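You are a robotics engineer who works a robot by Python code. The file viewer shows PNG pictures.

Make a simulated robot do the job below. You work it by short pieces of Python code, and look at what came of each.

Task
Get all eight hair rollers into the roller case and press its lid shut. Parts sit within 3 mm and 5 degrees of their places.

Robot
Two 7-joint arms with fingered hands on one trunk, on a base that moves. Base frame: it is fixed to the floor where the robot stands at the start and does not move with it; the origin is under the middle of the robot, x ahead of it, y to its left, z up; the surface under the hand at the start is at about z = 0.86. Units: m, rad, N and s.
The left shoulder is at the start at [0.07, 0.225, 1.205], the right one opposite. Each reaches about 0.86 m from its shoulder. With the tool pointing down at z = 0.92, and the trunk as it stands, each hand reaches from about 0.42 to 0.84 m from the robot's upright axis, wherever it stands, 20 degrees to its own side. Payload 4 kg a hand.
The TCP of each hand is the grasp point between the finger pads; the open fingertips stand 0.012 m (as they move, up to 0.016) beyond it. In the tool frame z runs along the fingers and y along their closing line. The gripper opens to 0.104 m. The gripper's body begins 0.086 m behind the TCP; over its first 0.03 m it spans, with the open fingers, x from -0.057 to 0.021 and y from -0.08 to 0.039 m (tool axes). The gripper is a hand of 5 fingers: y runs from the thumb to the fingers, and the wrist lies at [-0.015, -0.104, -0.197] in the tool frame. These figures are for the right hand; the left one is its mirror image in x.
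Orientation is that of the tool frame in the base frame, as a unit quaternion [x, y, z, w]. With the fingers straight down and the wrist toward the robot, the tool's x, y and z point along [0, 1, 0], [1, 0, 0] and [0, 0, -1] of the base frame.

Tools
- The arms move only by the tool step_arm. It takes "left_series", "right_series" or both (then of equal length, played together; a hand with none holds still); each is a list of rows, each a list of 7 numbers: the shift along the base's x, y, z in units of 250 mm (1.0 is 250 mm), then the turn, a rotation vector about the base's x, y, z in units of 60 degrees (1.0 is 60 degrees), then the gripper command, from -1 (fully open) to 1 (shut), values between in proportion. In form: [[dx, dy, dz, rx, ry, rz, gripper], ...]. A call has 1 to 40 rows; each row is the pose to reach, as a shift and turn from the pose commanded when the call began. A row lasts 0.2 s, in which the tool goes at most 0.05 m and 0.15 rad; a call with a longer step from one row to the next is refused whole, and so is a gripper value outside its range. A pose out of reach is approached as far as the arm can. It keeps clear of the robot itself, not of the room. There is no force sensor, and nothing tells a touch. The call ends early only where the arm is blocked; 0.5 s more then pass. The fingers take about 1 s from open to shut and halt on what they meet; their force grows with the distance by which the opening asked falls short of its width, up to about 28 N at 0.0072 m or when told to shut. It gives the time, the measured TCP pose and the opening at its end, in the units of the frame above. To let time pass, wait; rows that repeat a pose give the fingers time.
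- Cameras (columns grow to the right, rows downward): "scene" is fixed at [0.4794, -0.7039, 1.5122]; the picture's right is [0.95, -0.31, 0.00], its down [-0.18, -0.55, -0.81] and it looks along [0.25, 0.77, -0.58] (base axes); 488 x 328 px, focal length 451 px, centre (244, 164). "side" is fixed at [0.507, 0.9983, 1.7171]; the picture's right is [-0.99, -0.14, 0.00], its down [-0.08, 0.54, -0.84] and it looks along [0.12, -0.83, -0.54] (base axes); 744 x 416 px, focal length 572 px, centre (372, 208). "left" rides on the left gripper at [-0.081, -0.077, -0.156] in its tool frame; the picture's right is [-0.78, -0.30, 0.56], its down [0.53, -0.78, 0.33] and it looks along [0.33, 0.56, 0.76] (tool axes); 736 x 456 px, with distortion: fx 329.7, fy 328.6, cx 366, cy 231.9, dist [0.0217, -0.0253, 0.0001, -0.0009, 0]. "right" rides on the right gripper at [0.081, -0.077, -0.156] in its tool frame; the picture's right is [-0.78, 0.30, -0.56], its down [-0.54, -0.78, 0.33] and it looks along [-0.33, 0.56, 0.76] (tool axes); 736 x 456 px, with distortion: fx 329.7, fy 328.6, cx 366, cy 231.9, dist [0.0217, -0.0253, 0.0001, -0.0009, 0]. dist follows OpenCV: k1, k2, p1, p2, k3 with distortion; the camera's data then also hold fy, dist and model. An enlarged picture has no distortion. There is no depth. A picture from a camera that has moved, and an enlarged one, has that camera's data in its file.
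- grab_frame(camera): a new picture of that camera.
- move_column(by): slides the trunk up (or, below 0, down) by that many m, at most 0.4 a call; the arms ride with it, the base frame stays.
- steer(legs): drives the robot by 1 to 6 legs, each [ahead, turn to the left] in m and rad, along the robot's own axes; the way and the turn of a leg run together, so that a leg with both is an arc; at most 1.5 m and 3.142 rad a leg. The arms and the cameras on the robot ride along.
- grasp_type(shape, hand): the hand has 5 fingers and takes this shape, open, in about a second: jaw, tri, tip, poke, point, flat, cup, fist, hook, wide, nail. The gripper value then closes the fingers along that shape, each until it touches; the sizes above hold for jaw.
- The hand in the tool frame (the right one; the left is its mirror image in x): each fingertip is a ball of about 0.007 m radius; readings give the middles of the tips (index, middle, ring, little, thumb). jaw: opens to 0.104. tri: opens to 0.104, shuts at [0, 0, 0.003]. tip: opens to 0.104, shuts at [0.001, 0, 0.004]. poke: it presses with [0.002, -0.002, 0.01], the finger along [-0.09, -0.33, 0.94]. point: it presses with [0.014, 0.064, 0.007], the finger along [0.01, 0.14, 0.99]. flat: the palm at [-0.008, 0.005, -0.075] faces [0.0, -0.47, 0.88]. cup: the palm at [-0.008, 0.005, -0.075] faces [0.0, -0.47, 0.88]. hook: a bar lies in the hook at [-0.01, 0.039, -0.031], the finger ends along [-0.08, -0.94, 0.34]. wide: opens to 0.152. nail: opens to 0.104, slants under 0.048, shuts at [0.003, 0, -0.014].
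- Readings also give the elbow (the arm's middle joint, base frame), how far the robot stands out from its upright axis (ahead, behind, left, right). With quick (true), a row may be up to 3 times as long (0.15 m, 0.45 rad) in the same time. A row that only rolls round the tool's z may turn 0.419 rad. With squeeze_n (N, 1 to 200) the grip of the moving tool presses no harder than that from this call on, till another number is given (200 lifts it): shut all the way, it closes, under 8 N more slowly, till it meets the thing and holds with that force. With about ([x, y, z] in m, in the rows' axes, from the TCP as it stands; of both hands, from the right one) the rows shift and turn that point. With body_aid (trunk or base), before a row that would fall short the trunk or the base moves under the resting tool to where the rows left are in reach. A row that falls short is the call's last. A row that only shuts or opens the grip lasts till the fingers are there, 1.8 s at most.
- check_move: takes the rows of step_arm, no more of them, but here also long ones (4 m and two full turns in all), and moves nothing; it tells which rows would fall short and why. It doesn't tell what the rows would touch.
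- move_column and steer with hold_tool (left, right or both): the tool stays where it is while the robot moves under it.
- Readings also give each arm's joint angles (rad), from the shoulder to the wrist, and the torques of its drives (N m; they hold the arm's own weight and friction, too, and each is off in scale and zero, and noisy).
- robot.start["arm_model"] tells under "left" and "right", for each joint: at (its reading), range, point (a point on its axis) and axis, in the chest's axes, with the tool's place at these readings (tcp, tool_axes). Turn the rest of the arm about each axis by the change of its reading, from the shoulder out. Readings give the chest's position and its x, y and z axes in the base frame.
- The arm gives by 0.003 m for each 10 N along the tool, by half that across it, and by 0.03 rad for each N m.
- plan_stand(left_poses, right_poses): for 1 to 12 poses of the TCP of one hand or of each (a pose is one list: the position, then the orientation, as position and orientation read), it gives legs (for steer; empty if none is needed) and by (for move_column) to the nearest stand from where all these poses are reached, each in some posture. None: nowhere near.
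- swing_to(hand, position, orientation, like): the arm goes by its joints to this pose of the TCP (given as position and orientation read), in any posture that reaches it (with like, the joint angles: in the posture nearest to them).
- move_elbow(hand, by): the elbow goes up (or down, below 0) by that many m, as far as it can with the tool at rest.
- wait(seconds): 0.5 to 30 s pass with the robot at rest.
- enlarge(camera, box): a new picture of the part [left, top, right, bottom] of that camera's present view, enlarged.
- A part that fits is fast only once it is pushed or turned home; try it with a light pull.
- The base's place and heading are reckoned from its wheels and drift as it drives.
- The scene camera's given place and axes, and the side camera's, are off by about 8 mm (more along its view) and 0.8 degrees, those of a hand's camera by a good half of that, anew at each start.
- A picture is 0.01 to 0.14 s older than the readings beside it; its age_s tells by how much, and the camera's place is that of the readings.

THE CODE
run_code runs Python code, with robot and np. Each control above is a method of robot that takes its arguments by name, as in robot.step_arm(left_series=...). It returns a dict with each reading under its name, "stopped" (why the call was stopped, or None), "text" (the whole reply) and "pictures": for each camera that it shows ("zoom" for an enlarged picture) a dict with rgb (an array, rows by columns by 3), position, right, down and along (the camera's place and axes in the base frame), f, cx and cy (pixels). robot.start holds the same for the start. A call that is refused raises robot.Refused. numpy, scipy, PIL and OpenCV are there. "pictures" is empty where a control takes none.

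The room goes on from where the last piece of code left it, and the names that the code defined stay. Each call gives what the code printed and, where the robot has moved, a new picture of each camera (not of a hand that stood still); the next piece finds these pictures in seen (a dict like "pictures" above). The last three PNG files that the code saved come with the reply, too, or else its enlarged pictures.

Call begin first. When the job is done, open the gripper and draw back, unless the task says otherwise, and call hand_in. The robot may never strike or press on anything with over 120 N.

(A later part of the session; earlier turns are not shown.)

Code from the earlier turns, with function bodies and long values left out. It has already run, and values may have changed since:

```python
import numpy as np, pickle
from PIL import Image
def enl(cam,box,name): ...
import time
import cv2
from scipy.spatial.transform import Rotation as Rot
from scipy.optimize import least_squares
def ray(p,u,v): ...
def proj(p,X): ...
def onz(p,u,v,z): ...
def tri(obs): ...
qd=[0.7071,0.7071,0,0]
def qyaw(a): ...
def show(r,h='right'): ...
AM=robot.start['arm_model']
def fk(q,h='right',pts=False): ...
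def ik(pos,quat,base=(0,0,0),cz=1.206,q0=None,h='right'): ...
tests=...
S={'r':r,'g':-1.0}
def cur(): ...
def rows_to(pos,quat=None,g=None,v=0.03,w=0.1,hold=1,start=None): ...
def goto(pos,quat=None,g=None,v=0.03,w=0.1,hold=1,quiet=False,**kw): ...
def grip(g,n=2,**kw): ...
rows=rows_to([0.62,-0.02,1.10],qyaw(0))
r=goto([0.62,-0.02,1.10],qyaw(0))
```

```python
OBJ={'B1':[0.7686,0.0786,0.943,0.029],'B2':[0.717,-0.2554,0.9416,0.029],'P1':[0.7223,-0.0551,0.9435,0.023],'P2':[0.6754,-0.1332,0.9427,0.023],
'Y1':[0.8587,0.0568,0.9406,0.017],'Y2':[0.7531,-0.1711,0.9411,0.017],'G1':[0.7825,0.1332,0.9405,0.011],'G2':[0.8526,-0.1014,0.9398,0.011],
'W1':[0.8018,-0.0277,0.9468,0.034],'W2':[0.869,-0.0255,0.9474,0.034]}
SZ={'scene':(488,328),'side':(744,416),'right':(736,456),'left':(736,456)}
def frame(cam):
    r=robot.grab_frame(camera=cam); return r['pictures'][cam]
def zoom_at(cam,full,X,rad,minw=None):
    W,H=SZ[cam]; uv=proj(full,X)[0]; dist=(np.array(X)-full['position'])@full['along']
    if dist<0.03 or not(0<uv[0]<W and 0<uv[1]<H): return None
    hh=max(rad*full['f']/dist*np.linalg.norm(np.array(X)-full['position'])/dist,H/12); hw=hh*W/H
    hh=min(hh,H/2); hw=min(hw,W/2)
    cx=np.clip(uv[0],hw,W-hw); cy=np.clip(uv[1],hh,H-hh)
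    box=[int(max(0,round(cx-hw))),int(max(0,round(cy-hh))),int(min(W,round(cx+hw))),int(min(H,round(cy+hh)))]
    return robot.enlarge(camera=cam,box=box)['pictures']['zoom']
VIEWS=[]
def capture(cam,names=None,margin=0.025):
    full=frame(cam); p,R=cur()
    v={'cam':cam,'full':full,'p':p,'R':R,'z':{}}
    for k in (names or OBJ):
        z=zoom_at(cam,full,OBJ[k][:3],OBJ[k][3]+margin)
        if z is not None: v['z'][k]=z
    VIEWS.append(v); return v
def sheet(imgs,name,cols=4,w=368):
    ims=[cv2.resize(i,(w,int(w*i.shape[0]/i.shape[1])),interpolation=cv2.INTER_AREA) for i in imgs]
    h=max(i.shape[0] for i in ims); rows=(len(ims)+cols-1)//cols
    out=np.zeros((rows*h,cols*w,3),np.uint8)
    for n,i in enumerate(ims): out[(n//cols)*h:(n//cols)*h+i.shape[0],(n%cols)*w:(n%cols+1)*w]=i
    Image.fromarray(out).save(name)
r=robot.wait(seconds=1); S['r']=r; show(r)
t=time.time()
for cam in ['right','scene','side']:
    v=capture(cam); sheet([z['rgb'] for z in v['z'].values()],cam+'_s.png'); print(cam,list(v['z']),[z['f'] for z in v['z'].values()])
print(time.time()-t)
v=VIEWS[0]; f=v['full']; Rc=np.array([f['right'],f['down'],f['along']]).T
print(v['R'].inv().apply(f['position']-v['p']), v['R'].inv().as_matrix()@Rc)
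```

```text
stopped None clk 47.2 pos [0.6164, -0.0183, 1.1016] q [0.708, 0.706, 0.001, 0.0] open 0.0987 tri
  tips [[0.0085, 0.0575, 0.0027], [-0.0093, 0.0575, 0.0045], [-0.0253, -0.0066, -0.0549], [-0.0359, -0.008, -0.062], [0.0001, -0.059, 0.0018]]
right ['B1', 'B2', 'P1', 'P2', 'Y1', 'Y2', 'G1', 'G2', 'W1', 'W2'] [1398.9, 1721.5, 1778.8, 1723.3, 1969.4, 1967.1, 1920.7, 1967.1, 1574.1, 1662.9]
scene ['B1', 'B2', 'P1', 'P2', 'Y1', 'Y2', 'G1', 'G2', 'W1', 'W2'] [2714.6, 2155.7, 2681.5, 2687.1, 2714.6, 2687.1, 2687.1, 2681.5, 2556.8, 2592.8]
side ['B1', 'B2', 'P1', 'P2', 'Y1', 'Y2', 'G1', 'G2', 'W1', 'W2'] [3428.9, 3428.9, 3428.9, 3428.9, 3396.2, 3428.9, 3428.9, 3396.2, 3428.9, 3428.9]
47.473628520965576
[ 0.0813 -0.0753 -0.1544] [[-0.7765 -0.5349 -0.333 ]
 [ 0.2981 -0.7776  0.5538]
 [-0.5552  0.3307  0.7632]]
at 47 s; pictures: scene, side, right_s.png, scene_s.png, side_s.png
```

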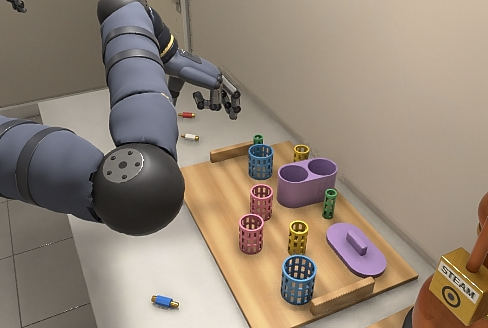

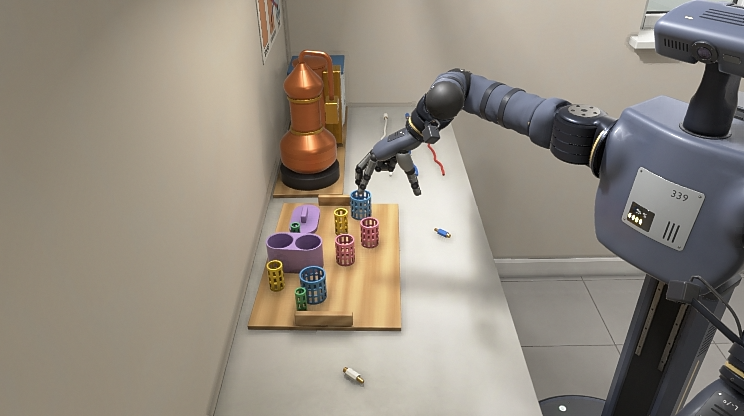

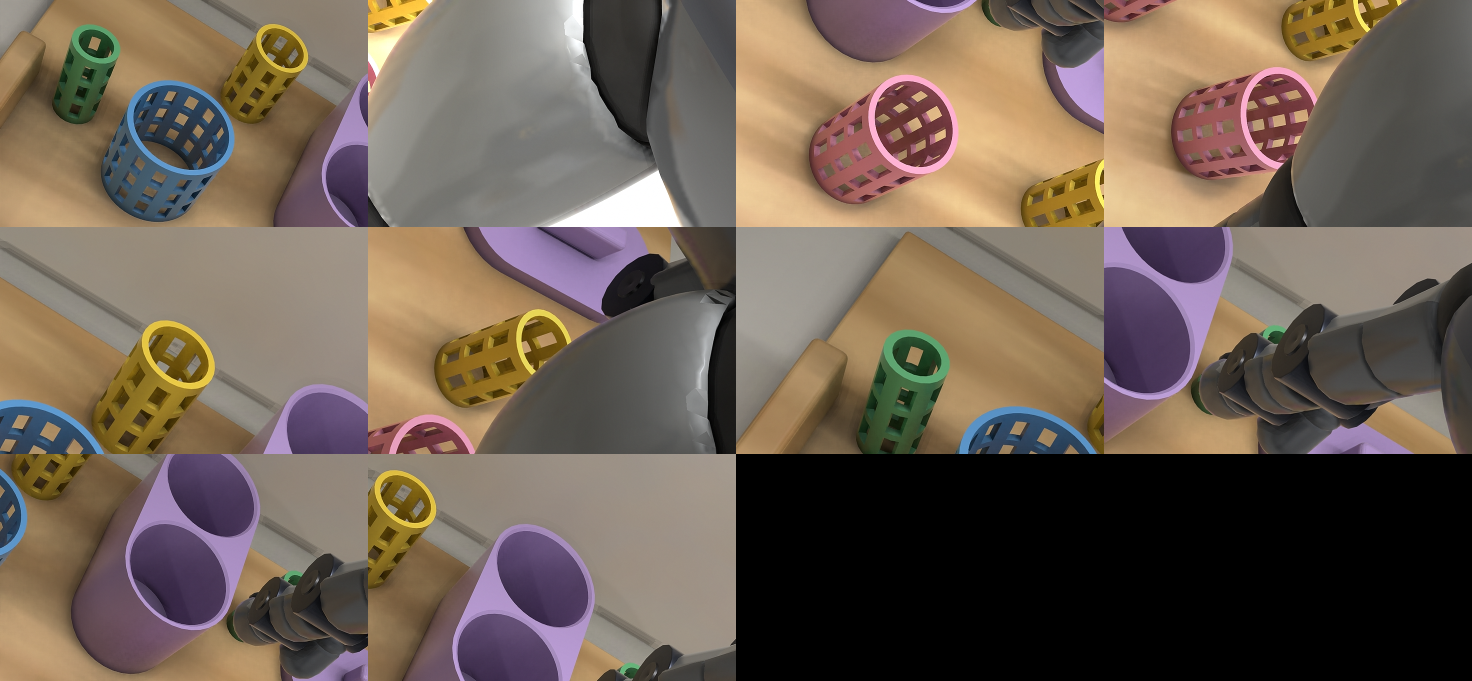

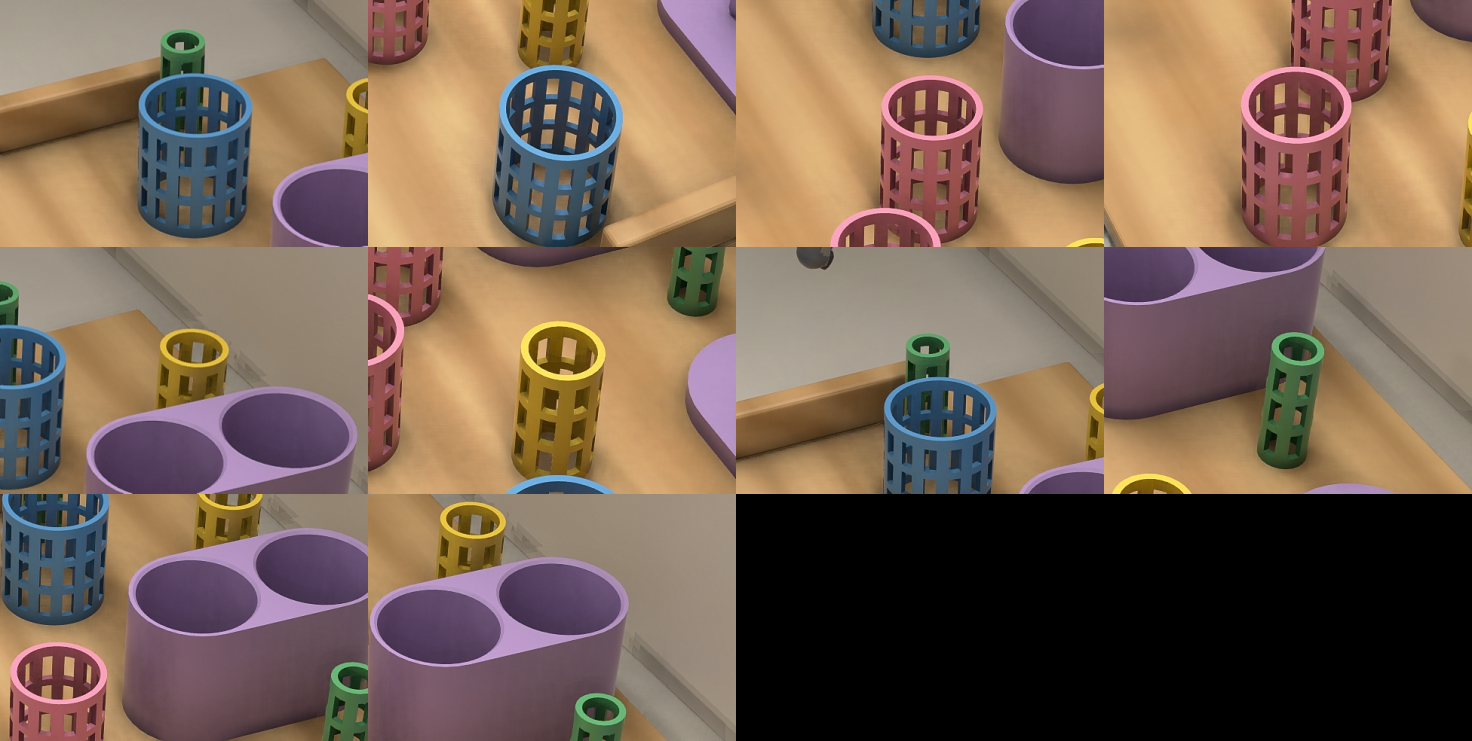

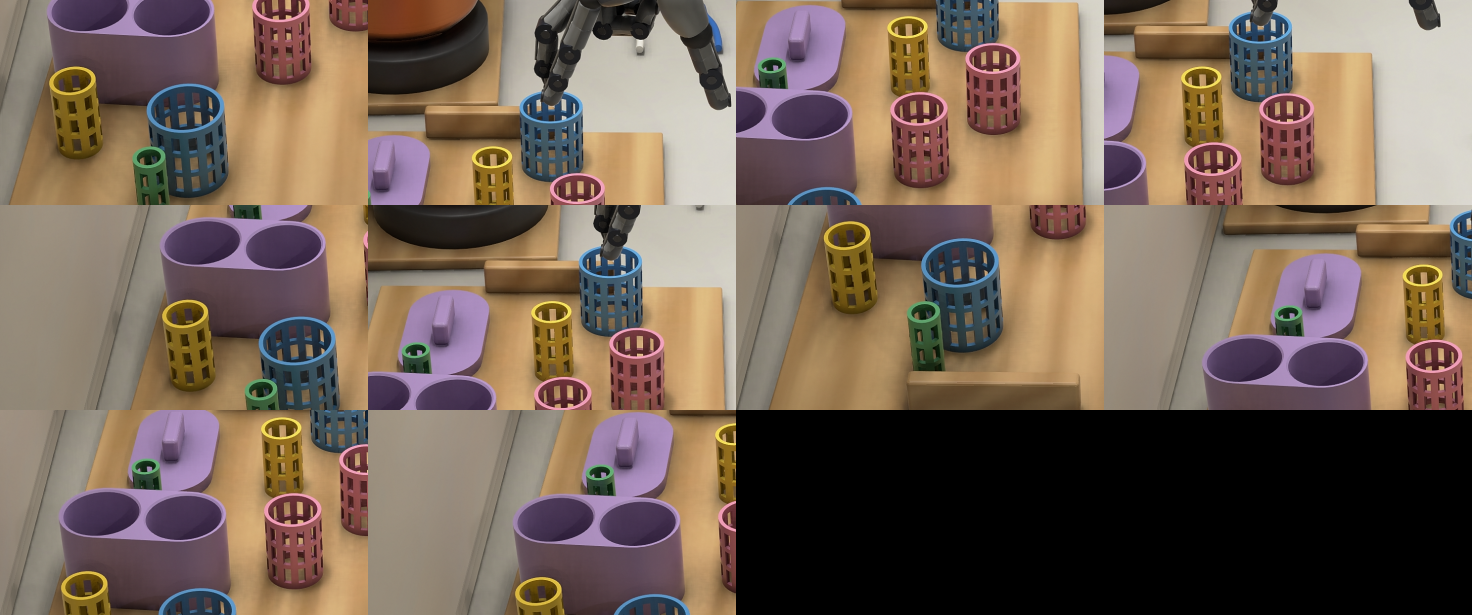

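```python
def qrpy(yaw,tx=0,ty=0): return (Rot.from_euler('z',yaw,degrees=True)*Rot.from_euler('xy',[tx,ty],degrees=True)*Rot.from_quat(qd)).as_quat().tolist()
def chk(pos,q):
    t=robot.check_move(right_series=[[float(x) for x in a] for a in rows_to(pos,q)])['text']
    ok=t.startswith('every row is in reach')
    if not ok: print(t)
    return ok
def camtool(v):
    f=v['full']; Rc=np.array([f['right'],f['down'],f['along']]).T
    return v['R'].inv().apply(f['position']-v['p']), v['R'].inv().as_matrix()@Rc
fulls=[]
for pos,q in [([0.70,-0.24,1.06],qrpy(0)),([0.82,-0.16,1.03],qrpy(10)),([0.80,-0.03,1.03],qrpy(0)),([0.76,0.03,1.04],qrpy(-15))]:
    if not chk(pos,q): break
    goto(pos,q,hold=3); v=capture('right'); print(camtool(v)[0],S['r']['chest position'],S['r']['robot x, y, heading'],S['r']['right_joint angles']); fulls.append(v['full']['rgb'])
sheet(fulls,'fulls.png',2,736)
```

```text
at [ 0.7018 -0.2421  1.0574] err mm [ 1.8 -2.1 -2.6] deg 0.20 open 0.0987 stopped None elbow [0.3443, -0.4294, 1.2078]
[ 0.0812 -0.0768 -0.1578] [0.03, 0.0007, 1.2033] [0.0288, 0.0006, 0.751] [1.553, 2.046, -1.395, 1.953, 1.234, -1.208, 0.709]
at [ 0.8191 -0.1599  1.0324] err mm [-0.9  0.1  2.4] deg 0.34 open 0.0987 stopped None elbow [0.4609, -0.3589, 1.2111]
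[ 0.0819 -0.0767 -0.1549] [0.0299, 0.0005, 1.2033] [0.0288, 0.0006, 0.751] [1.471, 1.634, -1.405, 1.52, 1.267, -1.066, 0.527]
at [ 0.8024 -0.0296  1.0295] err mm [ 2.4  0.4 -0.5] deg 0.36 open 0.0987 stopped None elbow [0.5124, -0.293, 1.2003]
[ 0.0822 -0.0778 -0.1553] [0.0315, 0.0004, 1.208] [0.0288, 0.0006, 0.751] [1.452, 1.368, -1.379, 1.625, 1.002, -1.306, 1.051]
at [0.76   0.0305 1.0397] err mm [ 0.   0.5 -0.3] deg 0.46 open 0.0987 stopped None elbow [0.5397, -0.2434, 1.2073]
[ 0.08   -0.0773 -0.1542] [0.0298, 0.0015, 1.2099] [0.0288, 0.0006, 0.751] [1.529, 1.203, -1.44, 1.716, 0.918, -1.62, 1.473]
at 56 s; pictures: scene, right, side, fulls.png
```

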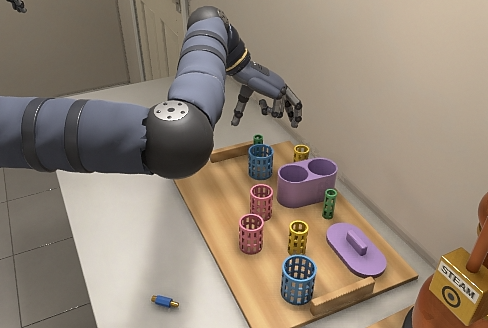

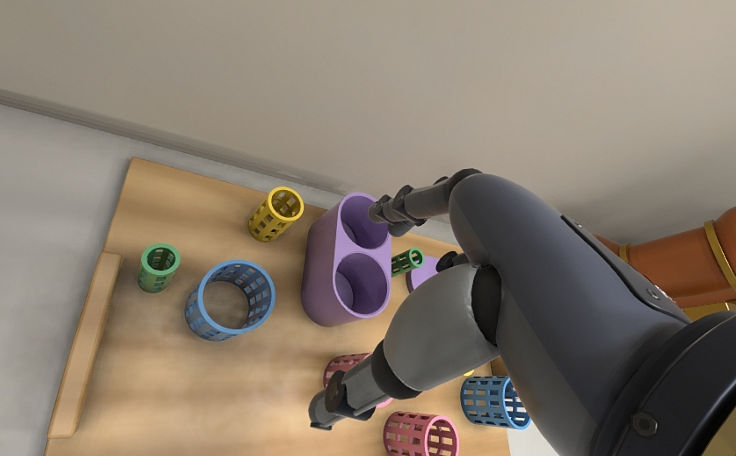

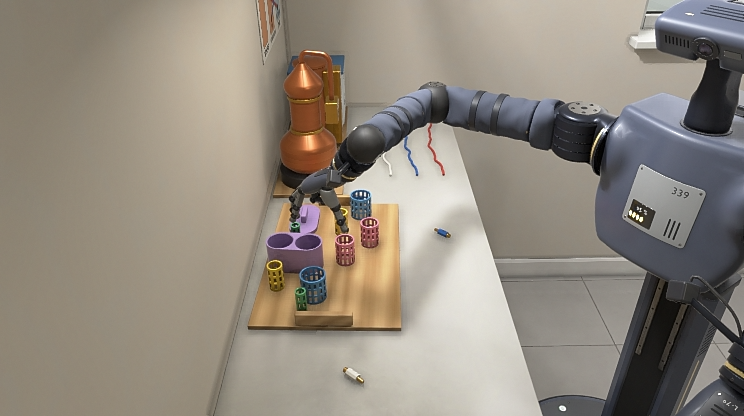

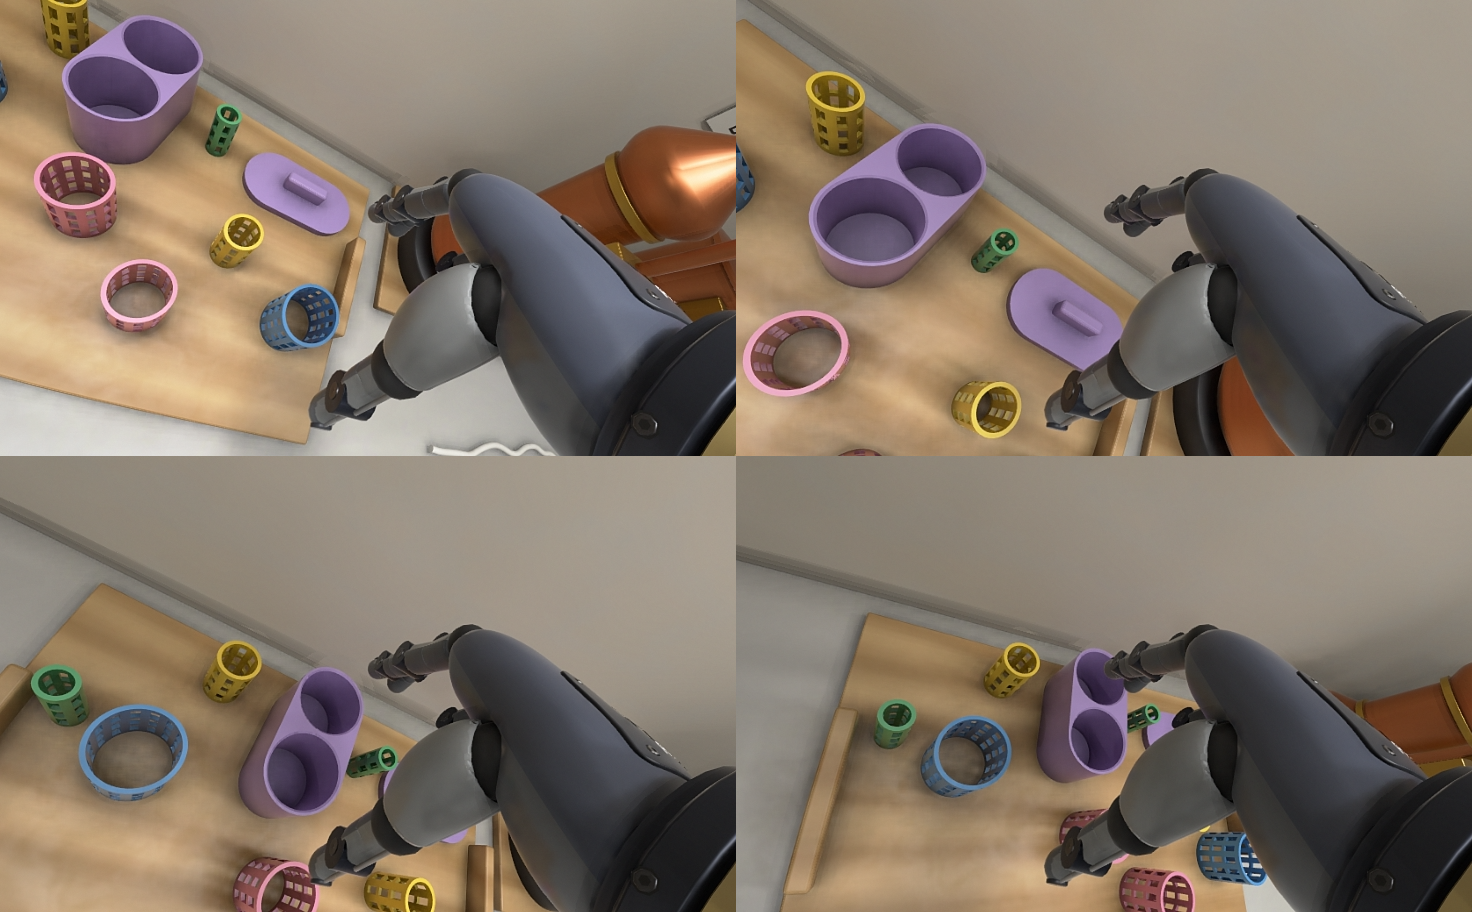

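```python
HV=[v for v in VIEWS if v['cam']=='right']
tg=[([0.70,-0.24,1.06],qrpy(0)),([0.82,-0.16,1.03],qrpy(10)),([0.80,-0.03,1.03],qrpy(0)),([0.76,0.03,1.04],qrpy(-15))]
f0=robot.start['pictures']['right']; Rc0=np.array([f0['right'],f0['down'],f0['along']]).T
RCT=Rot.from_matrix(Rot.from_quat(robot.start['right_orientation']).inv().as_matrix()@Rc0); print(RCT.as_matrix())
PCT=np.array([0.081,-0.077,-0.156])
def camR(f): return Rot.from_matrix(np.array([f['right'],f['down'],f['along']]).T)
def tcp_from_cam(f):
    R=camR(f)*RCT.inv(); return f['position']-R.apply(PCT),R
cp,cR=np.array([0.6184,-0.0194,1.100]),Rot.from_quat(qd)
cm=[(cp,cR)]
for v,(t,q) in zip(HV,tg):
    cp=cp+np.array(t)-v['p']; cR=Rot.from_quat(q)*v['R'].inv()*cR; cm.append((cp,cR))
for v,(cp,cR) in zip(HV,cm):
    v['cmd']=(cp,cR); p,R=tcp_from_cam(v['full'])
    print((p-cp)*1000,np.degrees((R*cR.inv()).as_rotvec()),(v['p']-cp)*1000,np.degrees((v['R']*cR.inv()).as_rotvec()))
S['cmd']=cm[-1]
def meas():
    r=S['r']; return np.array(r['right_position']),Rot.from_quat(r['right_orientation'])
def cur(): return S['cmd']
LOG=[]
def goto(pos,quat=None,g=None,v=0.03,w=0.1,hold=1,quiet=False,**kw):
    rows=rows_to(pos,quat,g,v,w,hold)
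    r=robot.step_arm(right_series=[[float(x) for x in a] for a in rows],**kw)
    S['r']=r
    if g is not None: S['g']=g
    S['cmd']=(np.array(pos,float),S['cmd'][1] if quat is None else Rot.from_quat(quat))
    p,R=meas(); er=np.degrees((R*S['cmd'][1].inv()).as_rotvec()); LOG.append((S['cmd'],p,R))
    if not quiet or r['stopped']: print('cmd',np.array(pos),'err mm',np.round((p-np.array(pos))*1000,1),'deg',np.round(er,2),'open',r['right_opening'],'stopped',r['stopped'])
    if r['stopped']: print(r['text']); raise RuntimeError('stopped')
    return r
def capture(cam,names=None,margin=0.025):
    full=frame(cam); p,R=meas()
    v={'cam':cam,'full':full,'p':p,'R':R,'cmd':S['cmd'],'z':{},'q':S['r']['right_joint angles']}
    for k in (names or OBJ):
        z=zoom_at(cam,full,OBJ[k][:3],OBJ[k][3]+margin)
        if z is not None: v['z'][k]=z
    VIEWS.append(v); return v
fulls=[]
for pos,q in [([0.76,-0.05,1.05],qrpy(0,-20,0)),([0.74,-0.10,1.06],qrpy(20,0,20)),([0.82,-0.08,1.05],qrpy(45)),([0.83,-0.04,1.05],qrpy(88))]:
    if not chk(pos,q): break
    goto(pos,q,hold=3); v=capture('right'); p,R=tcp_from_cam(v['full']); cp,cR=cur()
    print('   cam',(p-cp)*1000,np.degrees((R*cR.inv()).as_rotvec()),S['r']['right_joint angles'],S['r']['right_elbow']); fulls.append(v['full']['rgb'])
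sheet(fulls,'fulls.png',2,736)
```

```text
[[-0.7758 -0.5348 -0.3349]
 [ 0.2962 -0.7773  0.5551]
 [-0.5572  0.3314  0.7614]]
[-0.5703  1.7535 -0.316 ] [ 0.1838  0.0423 -0.1099] [-2.   1.1  1.6] [ 0.081  -0.081  -0.1621]
[-0.0802 -0.2792  0.4912] [ 0.2709 -0.0501 -0.1598] [-0.2 -1.  -1. ] [ 0.1621 -0.1621 -0.3242]
[-1.2837 -0.2472  0.2178] [ 0.1295  0.0917 -0.1272] [-1.1 -0.9  1.4] [ 0.1735  0.0304 -0.0236]
[1.1515 0.8526 0.4428] [0.1749 0.1175 0.2417] [ 1.3 -0.5  0.9] [0.1762 0.3232 0.1385]
[ 0.5616 -1.0055 -1.2181] [-0.1278  0.0266  0.138 ] [ 1.3 -0.   0.6] [-0.1103 -0.0124  0.1856]
cmd [ 0.76 -0.05  1.05] err mm [-0.8  0.2 -0.2] deg [-0.12  0.21 -0.2 ] open 0.0987 stopped None
   cam [ 1.0794 -0.1923 -0.6641] [ 0.0866  0.1345 -0.1509] [1.567, 1.307, -1.473, 1.756, 0.866, -1.679, 1.005] [0.5223, -0.2741, 1.2136]
cmd [ 0.74 -0.1   1.06] err mm [ 0.2 -0.5 -0.1] deg [-0.13 -0.18 -0.28] open 0.0987 stopped None
   cam [-0.6976  0.0604 -0.7338] [ 0.0172 -0.2685 -0.2191] [1.576, 1.499, -1.361, 1.548, 1.435, -1.517, 0.442] [0.4882, -0.3275, 1.2148]
cmd [ 0.82 -0.08  1.05] err mm [-1.4  1.7  0.1] deg [-0.21  0.09 -0.18] open 0.0987 stopped None
   cam [-0.2655 -0.3323 -1.094 ] [-0.1732  0.1045 -0.0677] [1.482, 1.484, -1.356, 1.349, 1.651, -1.061, -0.195] [0.4892, -0.324, 1.2103]
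cmd [ 0.83 -0.04  1.05] err mm [-0.7 -0.4  0.4] deg [0.35 0.11 0.05] open 0.0987 stopped None
   cam [-0.9162 -1.1905 -1.1063] [ 0.3633  0.0542 -0.0717] [1.48, 1.157, -1.25, 0.77, 1.976, -1.461, -1.185] [0.5469, -0.2315, 1.2081]
at 66 s; pictures: scene, right, side, fulls.png
```

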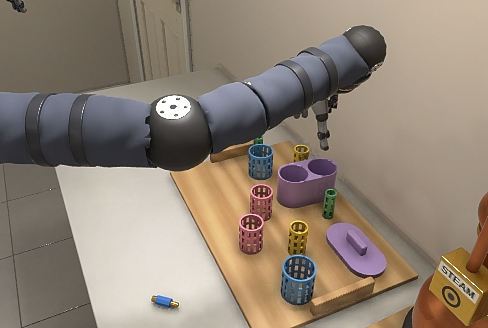

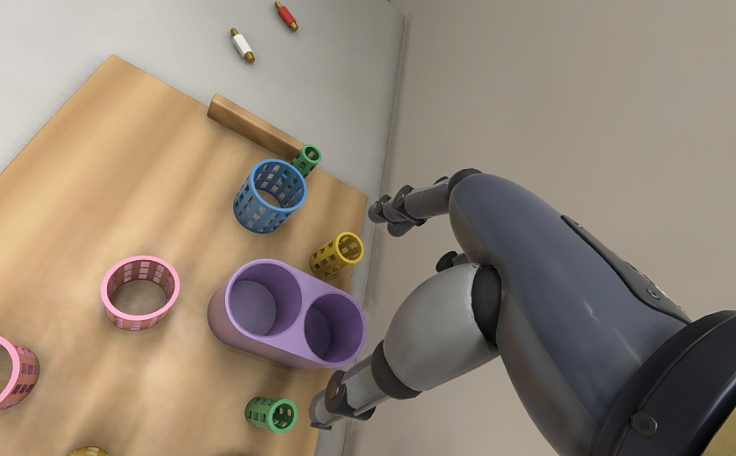

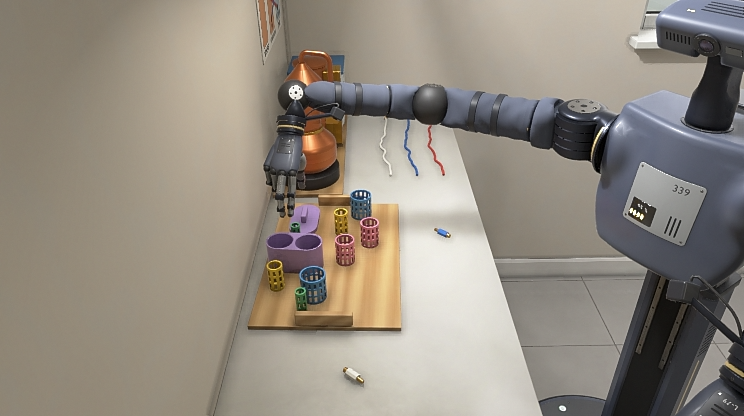

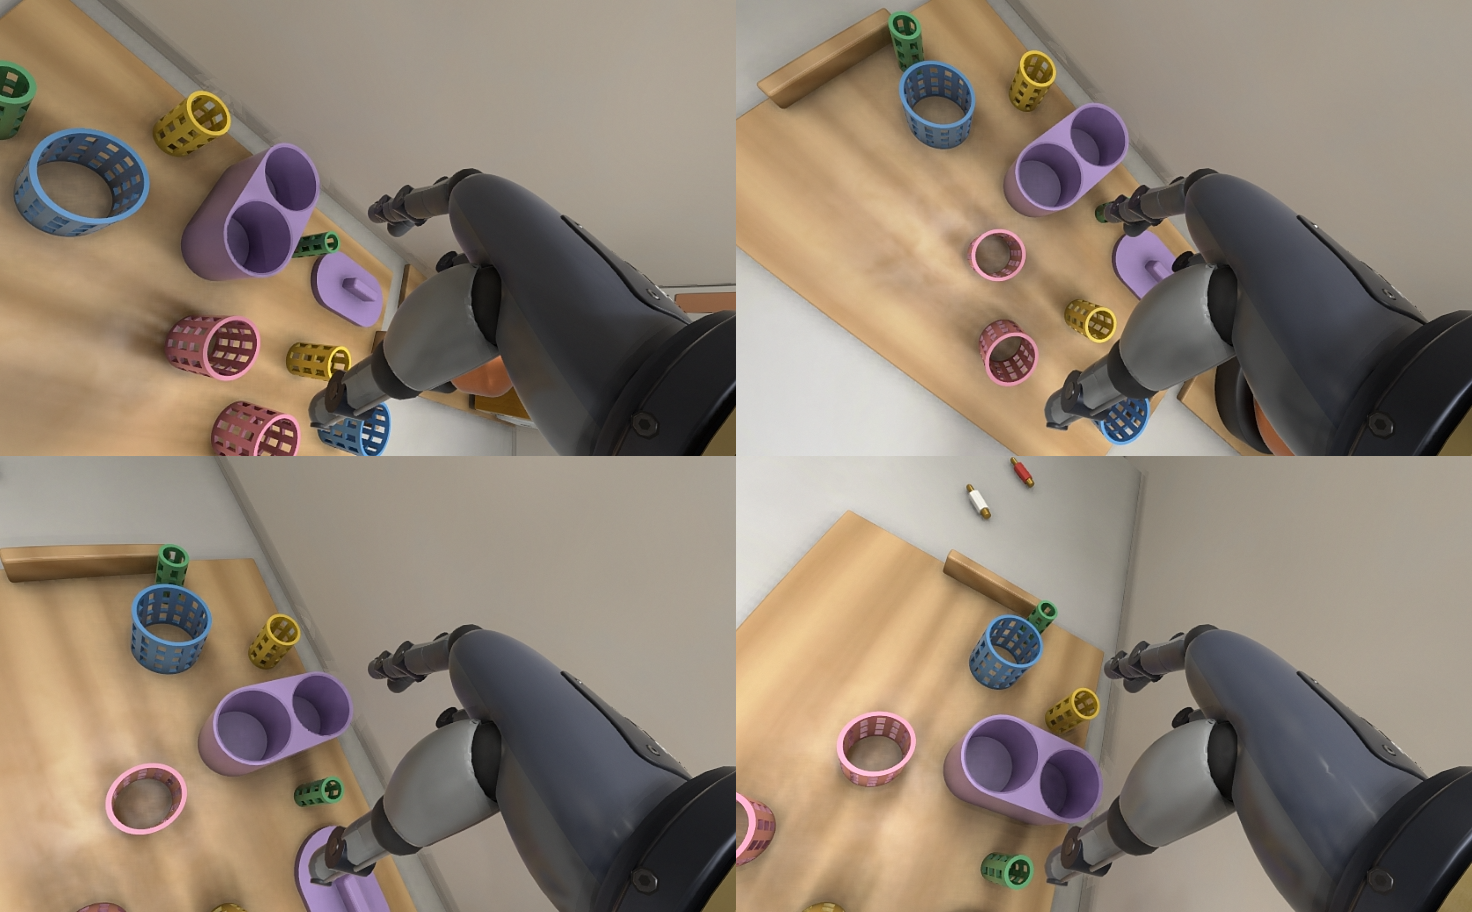

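```python
from scipy.ndimage import map_coordinates, gaussian_filter
RAD={'B':[0.0252,0.0285],'P':[0.0195,0.0229],'Y':[0.0139,0.0172],'G':[0.0083,0.0116],'W':[0.0305]}
def circ(C,r,n=120,axis=None):
    t=np.arange(n)/n*2*np.pi
    P=np.stack([np.cos(t),np.sin(t),0*t],1)*r
    if axis is not None: P=Rot.from_rotvec([axis[0],axis[1],0]).apply(P)
    return np.array(C)+P
def curve(z,P):
    uv=proj(z,P); d=np.roll(uv,-1,0)-np.roll(uv,1,0); n=np.stack([d[:,1],-d[:,0]],1); n/=np.linalg.norm(n,axis=1)[:,None]
    if np.mean(np.sum(n*(uv-uv.mean(0)),1))<0: n=-n
    return uv,n
def grads(z,s=1.2):
    key='g%.1f'%s
    if key not in z:
        I=gaussian_filter(z['rgb'].astype(np.float32),(s,s,0)); gy,gx=np.gradient(I,axis=(0,1)); z[key]=(gx.astype(np.float16),gy.astype(np.float16))
    return [a.astype(np.float32) for a in z[key]]
def coarse(z,C,radii,rng=60):
    gx,gy=grads(z,2.0); H,W=gx.shape[:2]
    sc=np.zeros((2*rng+1,2*rng+1)); pad=rng+400
    gx=np.pad(gx,((pad,pad),(pad,pad),(0,0))); gy=np.pad(gy,((pad,pad),(pad,pad),(0,0)))
    for r in radii:
        uv,n=curve(z,circ(C,r,60))
        for (u,v),m in zip(uv,n):
            a=int(round(v-.5))+pad;b=int(round(u-.5))+pad
            if not(rng<=a<gx.shape[0]-rng and rng<=b<gx.shape[1]-rng): continue
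            g=gx[a-rng:a+rng+1,b-rng:b+rng+1]*m[0]+gy[a-rng:a+rng+1,b-rng:b+rng+1]*m[1]
            sc+=np.minimum(np.linalg.norm(g,axis=2),12)
    i,j=np.unravel_index(sc.argmax(),sc.shape)
    return np.array([j-rng,i-rng],float),sc.max()/60/len(radii)
def edges(z,P,shift=(0,0),w=4,thr=4,cn=None):
    gx,gy=grads(z,1.2); H,W=gx.shape[:2]
    uv,n=cn if cn is not None else curve(z,P); uv=uv+shift
    s=np.arange(-w,w+.01,0.25)
    X=uv[:,None,0]+s*n[:,None,0]-.5; Y=uv[:,None,1]+s*n[:,None,1]-.5
    g=np.stack([map_coordinates(gx[...,c],[Y,X],order=1)*n[:,0,None]+map_coordinates(gy[...,c],[Y,X],order=1)*n[:,1,None] for c in range(3)],-1)
    m=np.linalg.norm(g,axis=-1); k=m.argmax(1); mx=m.max(1)
    ok=(k>0)&(k<len(s)-1)&(mx>thr)&(X.min(1)>2)&(X.max(1)<W-3)&(Y.min(1)>2)&(Y.max(1)<H-3)
    ww=np.maximum(m-0.75*mx[:,None],0)*(np.abs(s[None]-s[k][:,None])<2.1); off=(ww*s).sum(1)/np.maximum(ww.sum(1),1e-9)
    return uv+off[:,None]*n,ok
def backp(z,E):
    return np.stack([(E[:,0]-z['cx'])/z['f'],(E[:,1]-z['cy'])/z['f'],np.ones(len(E))],1)
def fit_ring(z,C,radii,rng=60,ws=(5,3.5,2.5)):
    sh,sc=coarse(z,C,radii,rng) if rng else (np.zeros(2),0)
    C=np.array(C,float); d=(C-z['position'])@z['along']
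    C=C+(z['right']*sh[0]+z['down']*sh[1])*d/z['f']; C0=C.copy()
    for w in ws:
        Es=[edges(z,circ(C,r),w=w) for r in radii]
        def res(x):
            out=[]
            for r,(E,ok) in zip(radii,Es):
                uv,n=curve(z,circ(x,r)); out.append(np.sum((E-uv)*n,1)[ok])
            return np.concatenate(out+[(x-C0)*100])
        s=least_squares(res,C,loss='soft_l1',f_scale=0.5,x_scale=0.001); C=s.x
    e=s.fun[:-3]; q=np.sum(np.abs(e)<1.0)/(120*len(radii))
    return {'C':C,'E':Es,'q':q,'sc':sc}
def draw(z,fit,radii):
    im=z['rgb'].copy()
    for E,ok in fit['E']:
        for e in E[ok]: cv2.circle(im,(int(e[0]),int(e[1])),1,(255,0,0),-1)
    cv2.putText(im,'%.2f'%fit['q'],(10,50),0,1.6,(255,255,255),3)
    return im
t=time.time()
for i,v in enumerate(VIEWS):
    v['fit']={}
    for k,z in v['z'].items():
        v['fit'][k]=fit_ring(z,OBJ[k][:3],RAD[k[0]],rng=70)
        z.pop('g2.0',None)
    print(i,v['cam'],{k:round(float(f['q']),2) for k,f in v['fit'].items()})
print(time.time()-t)
sheet([draw(VIEWS[i]['z'][k],VIEWS[i]['fit'][k],None) for i in (1,5) for k in VIEWS[i]['z']],'fit.png',4,400)
```

```text
0 right {'B1': 0.3, 'B2': 0.07, 'P1': 0.89, 'P2': 0.67, 'Y1': 0.99, 'Y2': 0.63, 'G1': 0.82, 'G2': 0.3, 'W1': 0.5, 'W2': 0.57}
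1 scene {'B1': 1.0, 'B2': 1.0, 'P1': 0.97, 'P2': 0.96, 'Y1': 1.0, 'Y2': 0.98, 'G1': 0.91, 'G2': 1.0, 'W1': 1.0, 'W2': 1.0}
2 side {'B1': 1.0, 'B2': 0.86, 'P1': 1.0, 'P2': 0.99, 'Y1': 1.0, 'Y2': 1.0, 'G1': 0.99, 'G2': 0.92, 'W1': 0.96, 'W2': 0.47}
3 right {'B2': 0.29, 'P1': 0.32, 'P2': 0.26, 'Y2': 0.97, 'G2': 0.8, 'W1': 0.57, 'W2': 0.61}
4 right {'P1': 0.33, 'Y1': 1.0, 'Y2': 1.0, 'G2': 0.67, 'W1': 0.52, 'W2': 0.54}
5 right {'B1': 0.33, 'P1': 0.53, 'Y1': 0.97, 'Y2': 0.67, 'G1': 0.86, 'G2': 0.8, 'W1': 0.53, 'W2': 0.53}
6 right {'B1': 0.29, 'B2': 0.57, 'P1': 0.15, 'P2': 0.65, 'Y1': 0.96, 'Y2': 0.13, 'G1': 0.7, 'G2': 0.96, 'W1': 0.51, 'W2': 0.48}
7 right {'B1': 0.36, 'B2': 0.6, 'P1': 0.32, 'P2': 0.6, 'Y1': 0.98, 'Y2': 0.68, 'G1': 0.74, 'G2': 0.92, 'W1': 0.5, 'W2': 0.53}
8 right {'B1': 0.3, 'B2': 0.61, 'P1': 0.24, 'P2': 1.0, 'Y1': 1.0, 'Y2': 0.99, 'G1': 0.93, 'G2': 0.16, 'W1': 0.53, 'W2': 0.43}
9 right {'B1': 0.32, 'P1': 0.26, 'Y1': 0.98, 'G1': 0.87, 'G2': 0.72, 'W1': 0.53, 'W2': 0.51}
10 right {'B1': 1.0, 'B2': 0.0, 'P1': 0.97, 'Y1': 0.96, 'G1': 0.91, 'G2': 0.64, 'W1': 0.54, 'W2': 1.0}
52.060195446014404
at 66 s; pictures: fit.png
```

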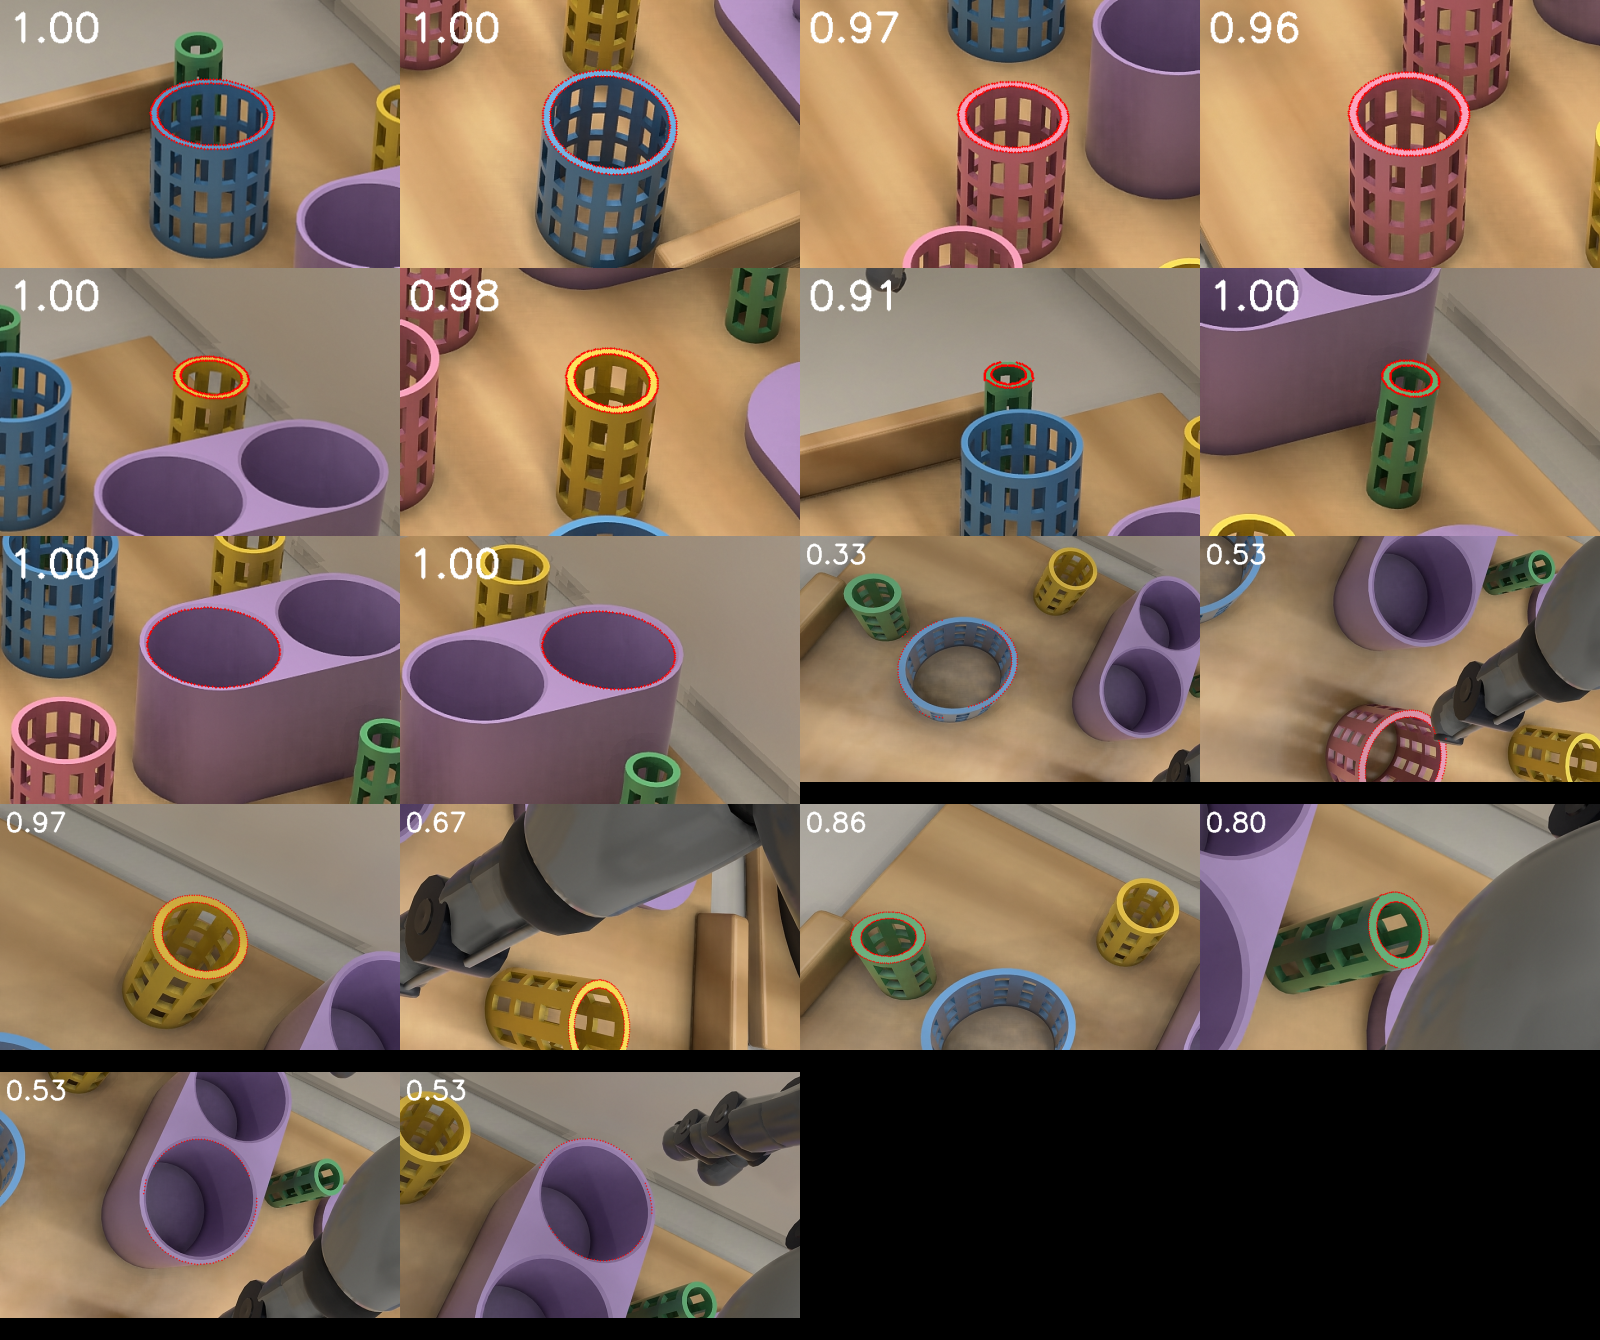

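```python
names=list(OBJ); HVi=[i for i,v in enumerate(VIEWS) if v['cam']=='right']
FIX0={c:(np.array(robot.start['pictures'][c]['position']),camR(robot.start['pictures'][c])) for c in ['scene','side']}
def withpose(z,p,R):
    M=R.as_matrix(); d=dict(z); d.update(position=p,right=M[:,0],down=M[:,1],along=M[:,2]); return d
def tcp_est(v):
    cp,cR=v['cmd']; p,R=tcp_from_cam(v['full'])
    return cp*0.5+p*0.3+v['p']*0.2, Rot.from_rotvec(0.3*(R*cR.inv()).as_rotvec()+0.2*(v['R']*cR.inv()).as_rotvec())*cR
def unpack(x):
    o={'C':x[:30].reshape(10,3),'rad':x[30:39],'he':x[39:45],'scene':x[45:51],'side':x[51:57],'dv':x[57:].reshape(-1,6)}; return o
RI={'B':[0,1],'P':[2,3],'Y':[4,5],'G':[6,7],'W':[8]}
def campose(o,i):
    v=VIEWS[i]
    if v['cam']!='right':
        p,R=FIX0[v['cam']]; d=o[v['cam']]; return p+d[:3],Rot.from_rotvec(d[3:])*R
    p,R=v['te']; d=o['dv'][HVi.index(i)]; p=p+d[:3]; R=Rot.from_rotvec(d[3:])*R
    return p+R.apply(PCT+o['he'][:3]),R*Rot.from_rotvec(o['he'][3:])*RCT
for i in HVi: VIEWS[i]['te']=tcp_est(VIEWS[i])
def BA(x0,qmin):
    obs=[]
    for i,v in enumerate(VIEWS):
        for k,f in v.get('fit',{}).items():
            if f['q']>=qmin:
                for j,(E,ok) in enumerate(f['E']):
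                    if ok.sum()>5: obs.append((i,names.index(k),RI[k[0]][j],backp(v['z'][k],E[ok][::3]),v['z'][k]['f']))
    def res(x):
        o=unpack(x); cps={i:campose(o,i) for i in set(a[0] for a in obs)}; cps={i:(p,R.as_matrix()) for i,(p,R) in cps.items()}; out=[]
        for i,k,j,B,f in obs:
            p,M=cps[i]; D=B@M.T; C=o['C'][k]; t=(C[2]-p[2])/D[:,2]; X=p+D*t[:,None]
            e=np.linalg.norm(X[:,:2]-C[:2],axis=1)-o['rad'][j]
            out.append(e/0.0003)
        e=np.concatenate(out); e=np.sign(e)*np.sqrt(2*(np.sqrt(1+e*e)-1))
        pr=[o['he'][:3]/0.005,o['he'][3:]/0.009,o['scene'][:3]/0.012,o['scene'][3:]/0.02,o['side'][:3]/0.012,o['side'][3:]/0.02,(o['dv'][:,:3]/0.0006).ravel(),(o['dv'][:,3:]/0.002).ravel(),(o['C'][:8,2]-o['C'][:8,2].mean())/0.0003,(o['C'].ravel()-x0[:30])/0.05,(o['rad']-x0[30:39])/0.002]
        return np.concatenate([e]+pr)
    s=least_squares(res,x0,x_scale=0.001,max_nfev=25)
    cov=np.linalg.inv(s.jac.T@s.jac); print('nobs',len(obs),'rms',np.sqrt(np.mean(s.fun**2)))
    return s.x,np.sqrt(np.diag(cov))
x0=np.r_[np.array([OBJ[k][:3] for k in names]).ravel(),sum([RAD[c] for c in 'BPYGW'],[]),np.zeros(18+6*len(HVi))]
def report(x,sd):
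    o=unpack(x); s=unpack(sd)
    for k,c,e in zip(names,o['C'],s['C']): print(k,c,np.round(e*1000,1))
    print('rad',o['rad']*1000); 
    for c in ['he','scene','side']: print(c,o[c][:3]*1000,np.degrees(o[c][3:]),'sd',np.round(s[c][:3]*1000,1),np.round(np.degrees(s[c][3:]),2))
    print(np.c_[o['dv'][:,:3]*1000,np.degrees(o['dv'][:,3:])].round(2))
def refit(x,rng=0):
    o=unpack(x)
    for i,v in enumerate(VIEWS):
        p,R=campose(o,i)
        for k,z in v['z'].items():
            grads(z)
            v['fit'][k]=fit_ring(withpose(z,p,R),o['C'][names.index(k)],o['rad'][RI[k[0]]],rng=rng)
        print(i,v['cam'],{k:round(float(f['q']),2) for k,f in v['fit'].items()})
x,sd=BA(x0,0.79); report(x,sd); refit(x,12)
```

```text
nobs 84 rms 0.24898795899794268
B1 [0.7702 0.0741 0.9362] [0.5 0.5 1.4]
B2 [ 0.7198 -0.2613  0.9362] [0.7 0.7 1.4]
P1 [ 0.7251 -0.0595  0.9362] [0.5 0.5 1.4]
P2 [ 0.6779 -0.1368  0.9362] [0.5 0.6 1.4]
Y1 [0.8603 0.0543 0.9363] [0.5 0.5 1.4]
Y2 [ 0.7561 -0.1739  0.9362] [0.5 0.6 1.4]
G1 [0.783  0.1304 0.9362] [0.5 0.5 1.4]
G2 [ 0.8551 -0.1036  0.9362] [0.5 0.5 1.4]
W1 [ 0.8053 -0.0308  0.9418] [0.4 0.4 1.4]
W2 [ 0.87   -0.0278  0.9419] [0.5 0.5 1.4]
rad [24.8062 27.8982 19.331  22.4141 13.8604 16.8963  8.3686 11.4036 29.2426]
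he [-0.4029  0.8041  0.303 ] [-0.3491  0.1933  0.0919] sd [0.5 0.5 1.4] [0.06 0.06 0.12]
scene [ 2.5743  0.6779 -4.1895] [-0.9067 -0.0651  0.5552] sd [1.7 1.7 1.7] [0.03 0.04 0.12]
side [-7.2128 -0.0125 -2.3119] [-0.0725 -0.6235  0.0362] sd [2.3 2.3 2.1] [0.04 0.04 0.12]
[[-0.17 -0.18  0.62 -0.01  0.02  0.02]
 [-0.15  0.35  0.05  0.05 -0.01 -0.05]
 [-0.04  0.24 -0.39  0.01 -0.   -0.03]
 [ 0.17  0.49 -0.69  0.01  0.02  0.12]
 [ 0.29 -0.7   0.21 -0.09 -0.01  0.05]
 [-0.12  0.01  0.14  0.02  0.05 -0.07]
 [ 0.11 -0.36  0.14 -0.02 -0.07 -0.08]
 [-0.35  0.18 -0.56 -0.06  0.05  0.01]
 [ 0.26 -0.02  0.5   0.11  0.02  0.03]]
0 right {'B1': 1.0, 'B2': 0.0, 'P1': 1.0, 'P2': 0.68, 'Y1': 1.0, 'Y2': 0.63, 'G1': 0.96, 'G2': 0.35, 'W1': 1.0, 'W2': 1.0}
1 scene {'B1': 1.0, 'B2': 1.0, 'P1': 1.0, 'P2': 1.0, 'Y1': 1.0, 'Y2': 1.0, 'G1': 0.89, 'G2': 1.0, 'W1': 1.0, 'W2': 1.0}
2 side {'B1': 0.99, 'B2': 0.86, 'P1': 1.0, 'P2': 0.98, 'Y1': 1.0, 'Y2': 1.0, 'G1': 0.99, 'G2': 0.9, 'W1': 1.0, 'W2': 1.0}
3 right {'B2': 0.99, 'P1': 1.0, 'P2': 0.99, 'Y2': 1.0, 'G2': 1.0, 'W1': 1.0, 'W2': 1.0}
4 right {'P1': 1.0, 'Y1': 1.0, 'Y2': 1.0, 'G2': 0.99, 'W1': 0.85, 'W2': 0.99}
5 right {'B1': 1.0, 'P1': 0.54, 'Y1': 1.0, 'Y2': 0.67, 'G1': 1.0, 'G2': 0.98, 'W1': 1.0, 'W2': 1.0}
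6 right {'B1': 0.99, 'B2': 0.57, 'P1': 0.14, 'P2': 0.66, 'Y1': 1.0, 'Y2': 0.15, 'G1': 1.0, 'G2': 0.97, 'W1': 1.0, 'W2': 0.84}
7 right {'B1': 0.99, 'B2': 0.62, 'P1': 1.0, 'P2': 0.6, 'Y1': 1.0, 'Y2': 0.68, 'G1': 0.74, 'G2': 0.98, 'W1': 1.0, 'W2': 1.0}
8 right {'B1': 1.0, 'B2': 0.6, 'P1': 1.0, 'P2': 1.0, 'Y1': 1.0, 'Y2': 1.0, 'G1': 0.99, 'G2': 0.1, 'W1': 1.0, 'W2': 1.0}
9 right {'B1': 1.0, 'P1': 1.0, 'Y1': 1.0, 'G1': 0.98, 'G2': 0.98, 'W1': 1.0, 'W2': 1.0}
10 right {'B1': 1.0, 'B2': 0.0, 'P1': 1.0, 'Y1': 1.0, 'G1': 0.97, 'G2': 0.99, 'W1': 1.0, 'W2': 1.0}
at 66 s; pictures: none, as the robot has not moved
```

```python
x,sd=BA(x,0.79); report(x,sd)
CAL=unpack(x); pickle.dump(CAL,open('cal.pkl','wb'))
for k,c in zip(names,CAL['C']): OBJ[k][:3]=list(c)
for c in 'BPYGW': RAD[c]=list(CAL['rad'][RI[c]])
def cz(i,k): return withpose(VIEWS[i]['z'][k],*campose(CAL,i))
def overlay(z,polys,col=(255,0,0),im=None):
    im=z['rgb'].copy() if im is None else im
    for P in polys:
        for u in proj(z,P): 
            if np.all(np.abs(u)<5000): cv2.circle(im,(int(u[0]),int(u[1])),0,col,-1)
    return im
# height of bottoms: scan
for i,k in [(1,'B1'),(1,'P2'),(2,'P1'),(2,'Y1'),(0,'P1'),(0,'B1'),(0,'Y1'),(3,'Y2'),(3,'P1'),(1,'G2')]:
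    z=cz(i,k); gx,gy=grads(z); best=[]
    for zz in np.arange(0.86,0.885,0.00025):
        C=np.array(OBJ[k][:3]); C[2]=zz; P=circ(C,RAD[k[0]][1]); uv,n=curve(z,P)
        m=((P-C)[:,:2]@(z['position']-C)[:2])>0.3*RAD[k[0]][1]*np.linalg.norm((z['position']-C)[:2])
        g=np.stack([map_coordinates(gx[...,c],[uv[:,1]-.5,uv[:,0]-.5],order=1)*n[:,0]+map_coordinates(gy[...,c],[uv[:,1]-.5,uv[:,0]-.5],order=1)*n[:,1] for c in range(3)],-1)
        best.append((np.linalg.norm(g[m].mean(0)),zz))
    print(i,k,max(best))
```

```text
nobs 136 rms 0.22606401064623635
B1 [0.7701 0.0741 0.9361] [0.4 0.4 1.3]
B2 [ 0.72   -0.2611  0.9361] [0.6 0.7 1.3]
P1 [ 0.7251 -0.0594  0.9361] [0.4 0.4 1.3]
P2 [ 0.6781 -0.1367  0.9361] [0.5 0.5 1.3]
Y1 [0.8602 0.0544 0.9361] [0.5 0.5 1.3]
Y2 [ 0.7563 -0.1737  0.9361] [0.5 0.5 1.3]
G1 [0.7829 0.1304 0.9361] [0.5 0.5 1.3]
G2 [ 0.8552 -0.1034  0.9361] [0.5 0.5 1.3]
W1 [ 0.8053 -0.0307  0.9416] [0.4 0.4 1.3]
W2 [ 0.87   -0.0276  0.9416] [0.5 0.4 1.3]
rad [24.8121 27.8659 19.337  22.3905 13.8494 16.8827  8.3697 11.3895 29.296 ]
he [-0.4469  1.203   0.3515] [-0.278   0.1945  0.0503] sd [0.5 0.5 1.3] [0.05 0.05 0.11]
scene [ 3.4442  0.9472 -4.3263] [-0.9176 -0.0438  0.5975] sd [1.6 1.6 1.7] [0.03 0.04 0.11]
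side [-7.5333 -0.6907 -2.7321] [-0.0735 -0.5989  0.0818] sd [2.1 2.2 2. ] [0.03 0.04 0.11]
[[-0.16 -0.26  0.65 -0.02  0.    0.01]
 [-0.08  0.41  0.1   0.07 -0.01 -0.08]
 [-0.02  0.26 -0.6   0.05  0.   -0.02]
 [ 0.11  0.5  -0.76  0.01  0.03  0.13]
 [ 0.17 -0.73  0.2  -0.1  -0.01  0.05]
 [ 0.03  0.05  0.32  0.02  0.14 -0.05]
 [ 0.11 -0.4   0.1  -0.01 -0.12 -0.08]
 [-0.45  0.29 -0.39 -0.1   0.06 -0.03]
 [ 0.29 -0.11  0.4   0.16  0.01  0.02]]
1 B1 (np.float64(32.79955016458662), np.float64(0.8744999999999984))
1 P2 (np.float64(14.737727747107416), np.float64(0.8744999999999984))
2 P1 (np.float64(21.027093165964263), np.float64(0.8744999999999984))
2 Y1 (np.float64(15.458711722331586), np.float64(0.8742499999999984))
0 P1 (np.float64(18.858171050520056), np.float64(0.8744999999999984))
0 B1 (np.float64(26.251410758183734), np.float64(0.8744999999999984))
0 Y1 (np.float64(8.408502164458657), np.float64(0.8724999999999986))
3 Y2 (np.float64(23.659113470852233), np.float64(0.8744999999999984))
3 P1 (np.float64(22.402812846096147), np.float64(0.8744999999999984))
1 G2 (np.float64(36.828081638405806), np.float64(0.8744999999999984))
at 66 s; pictures: none, as the robot has not moved
```

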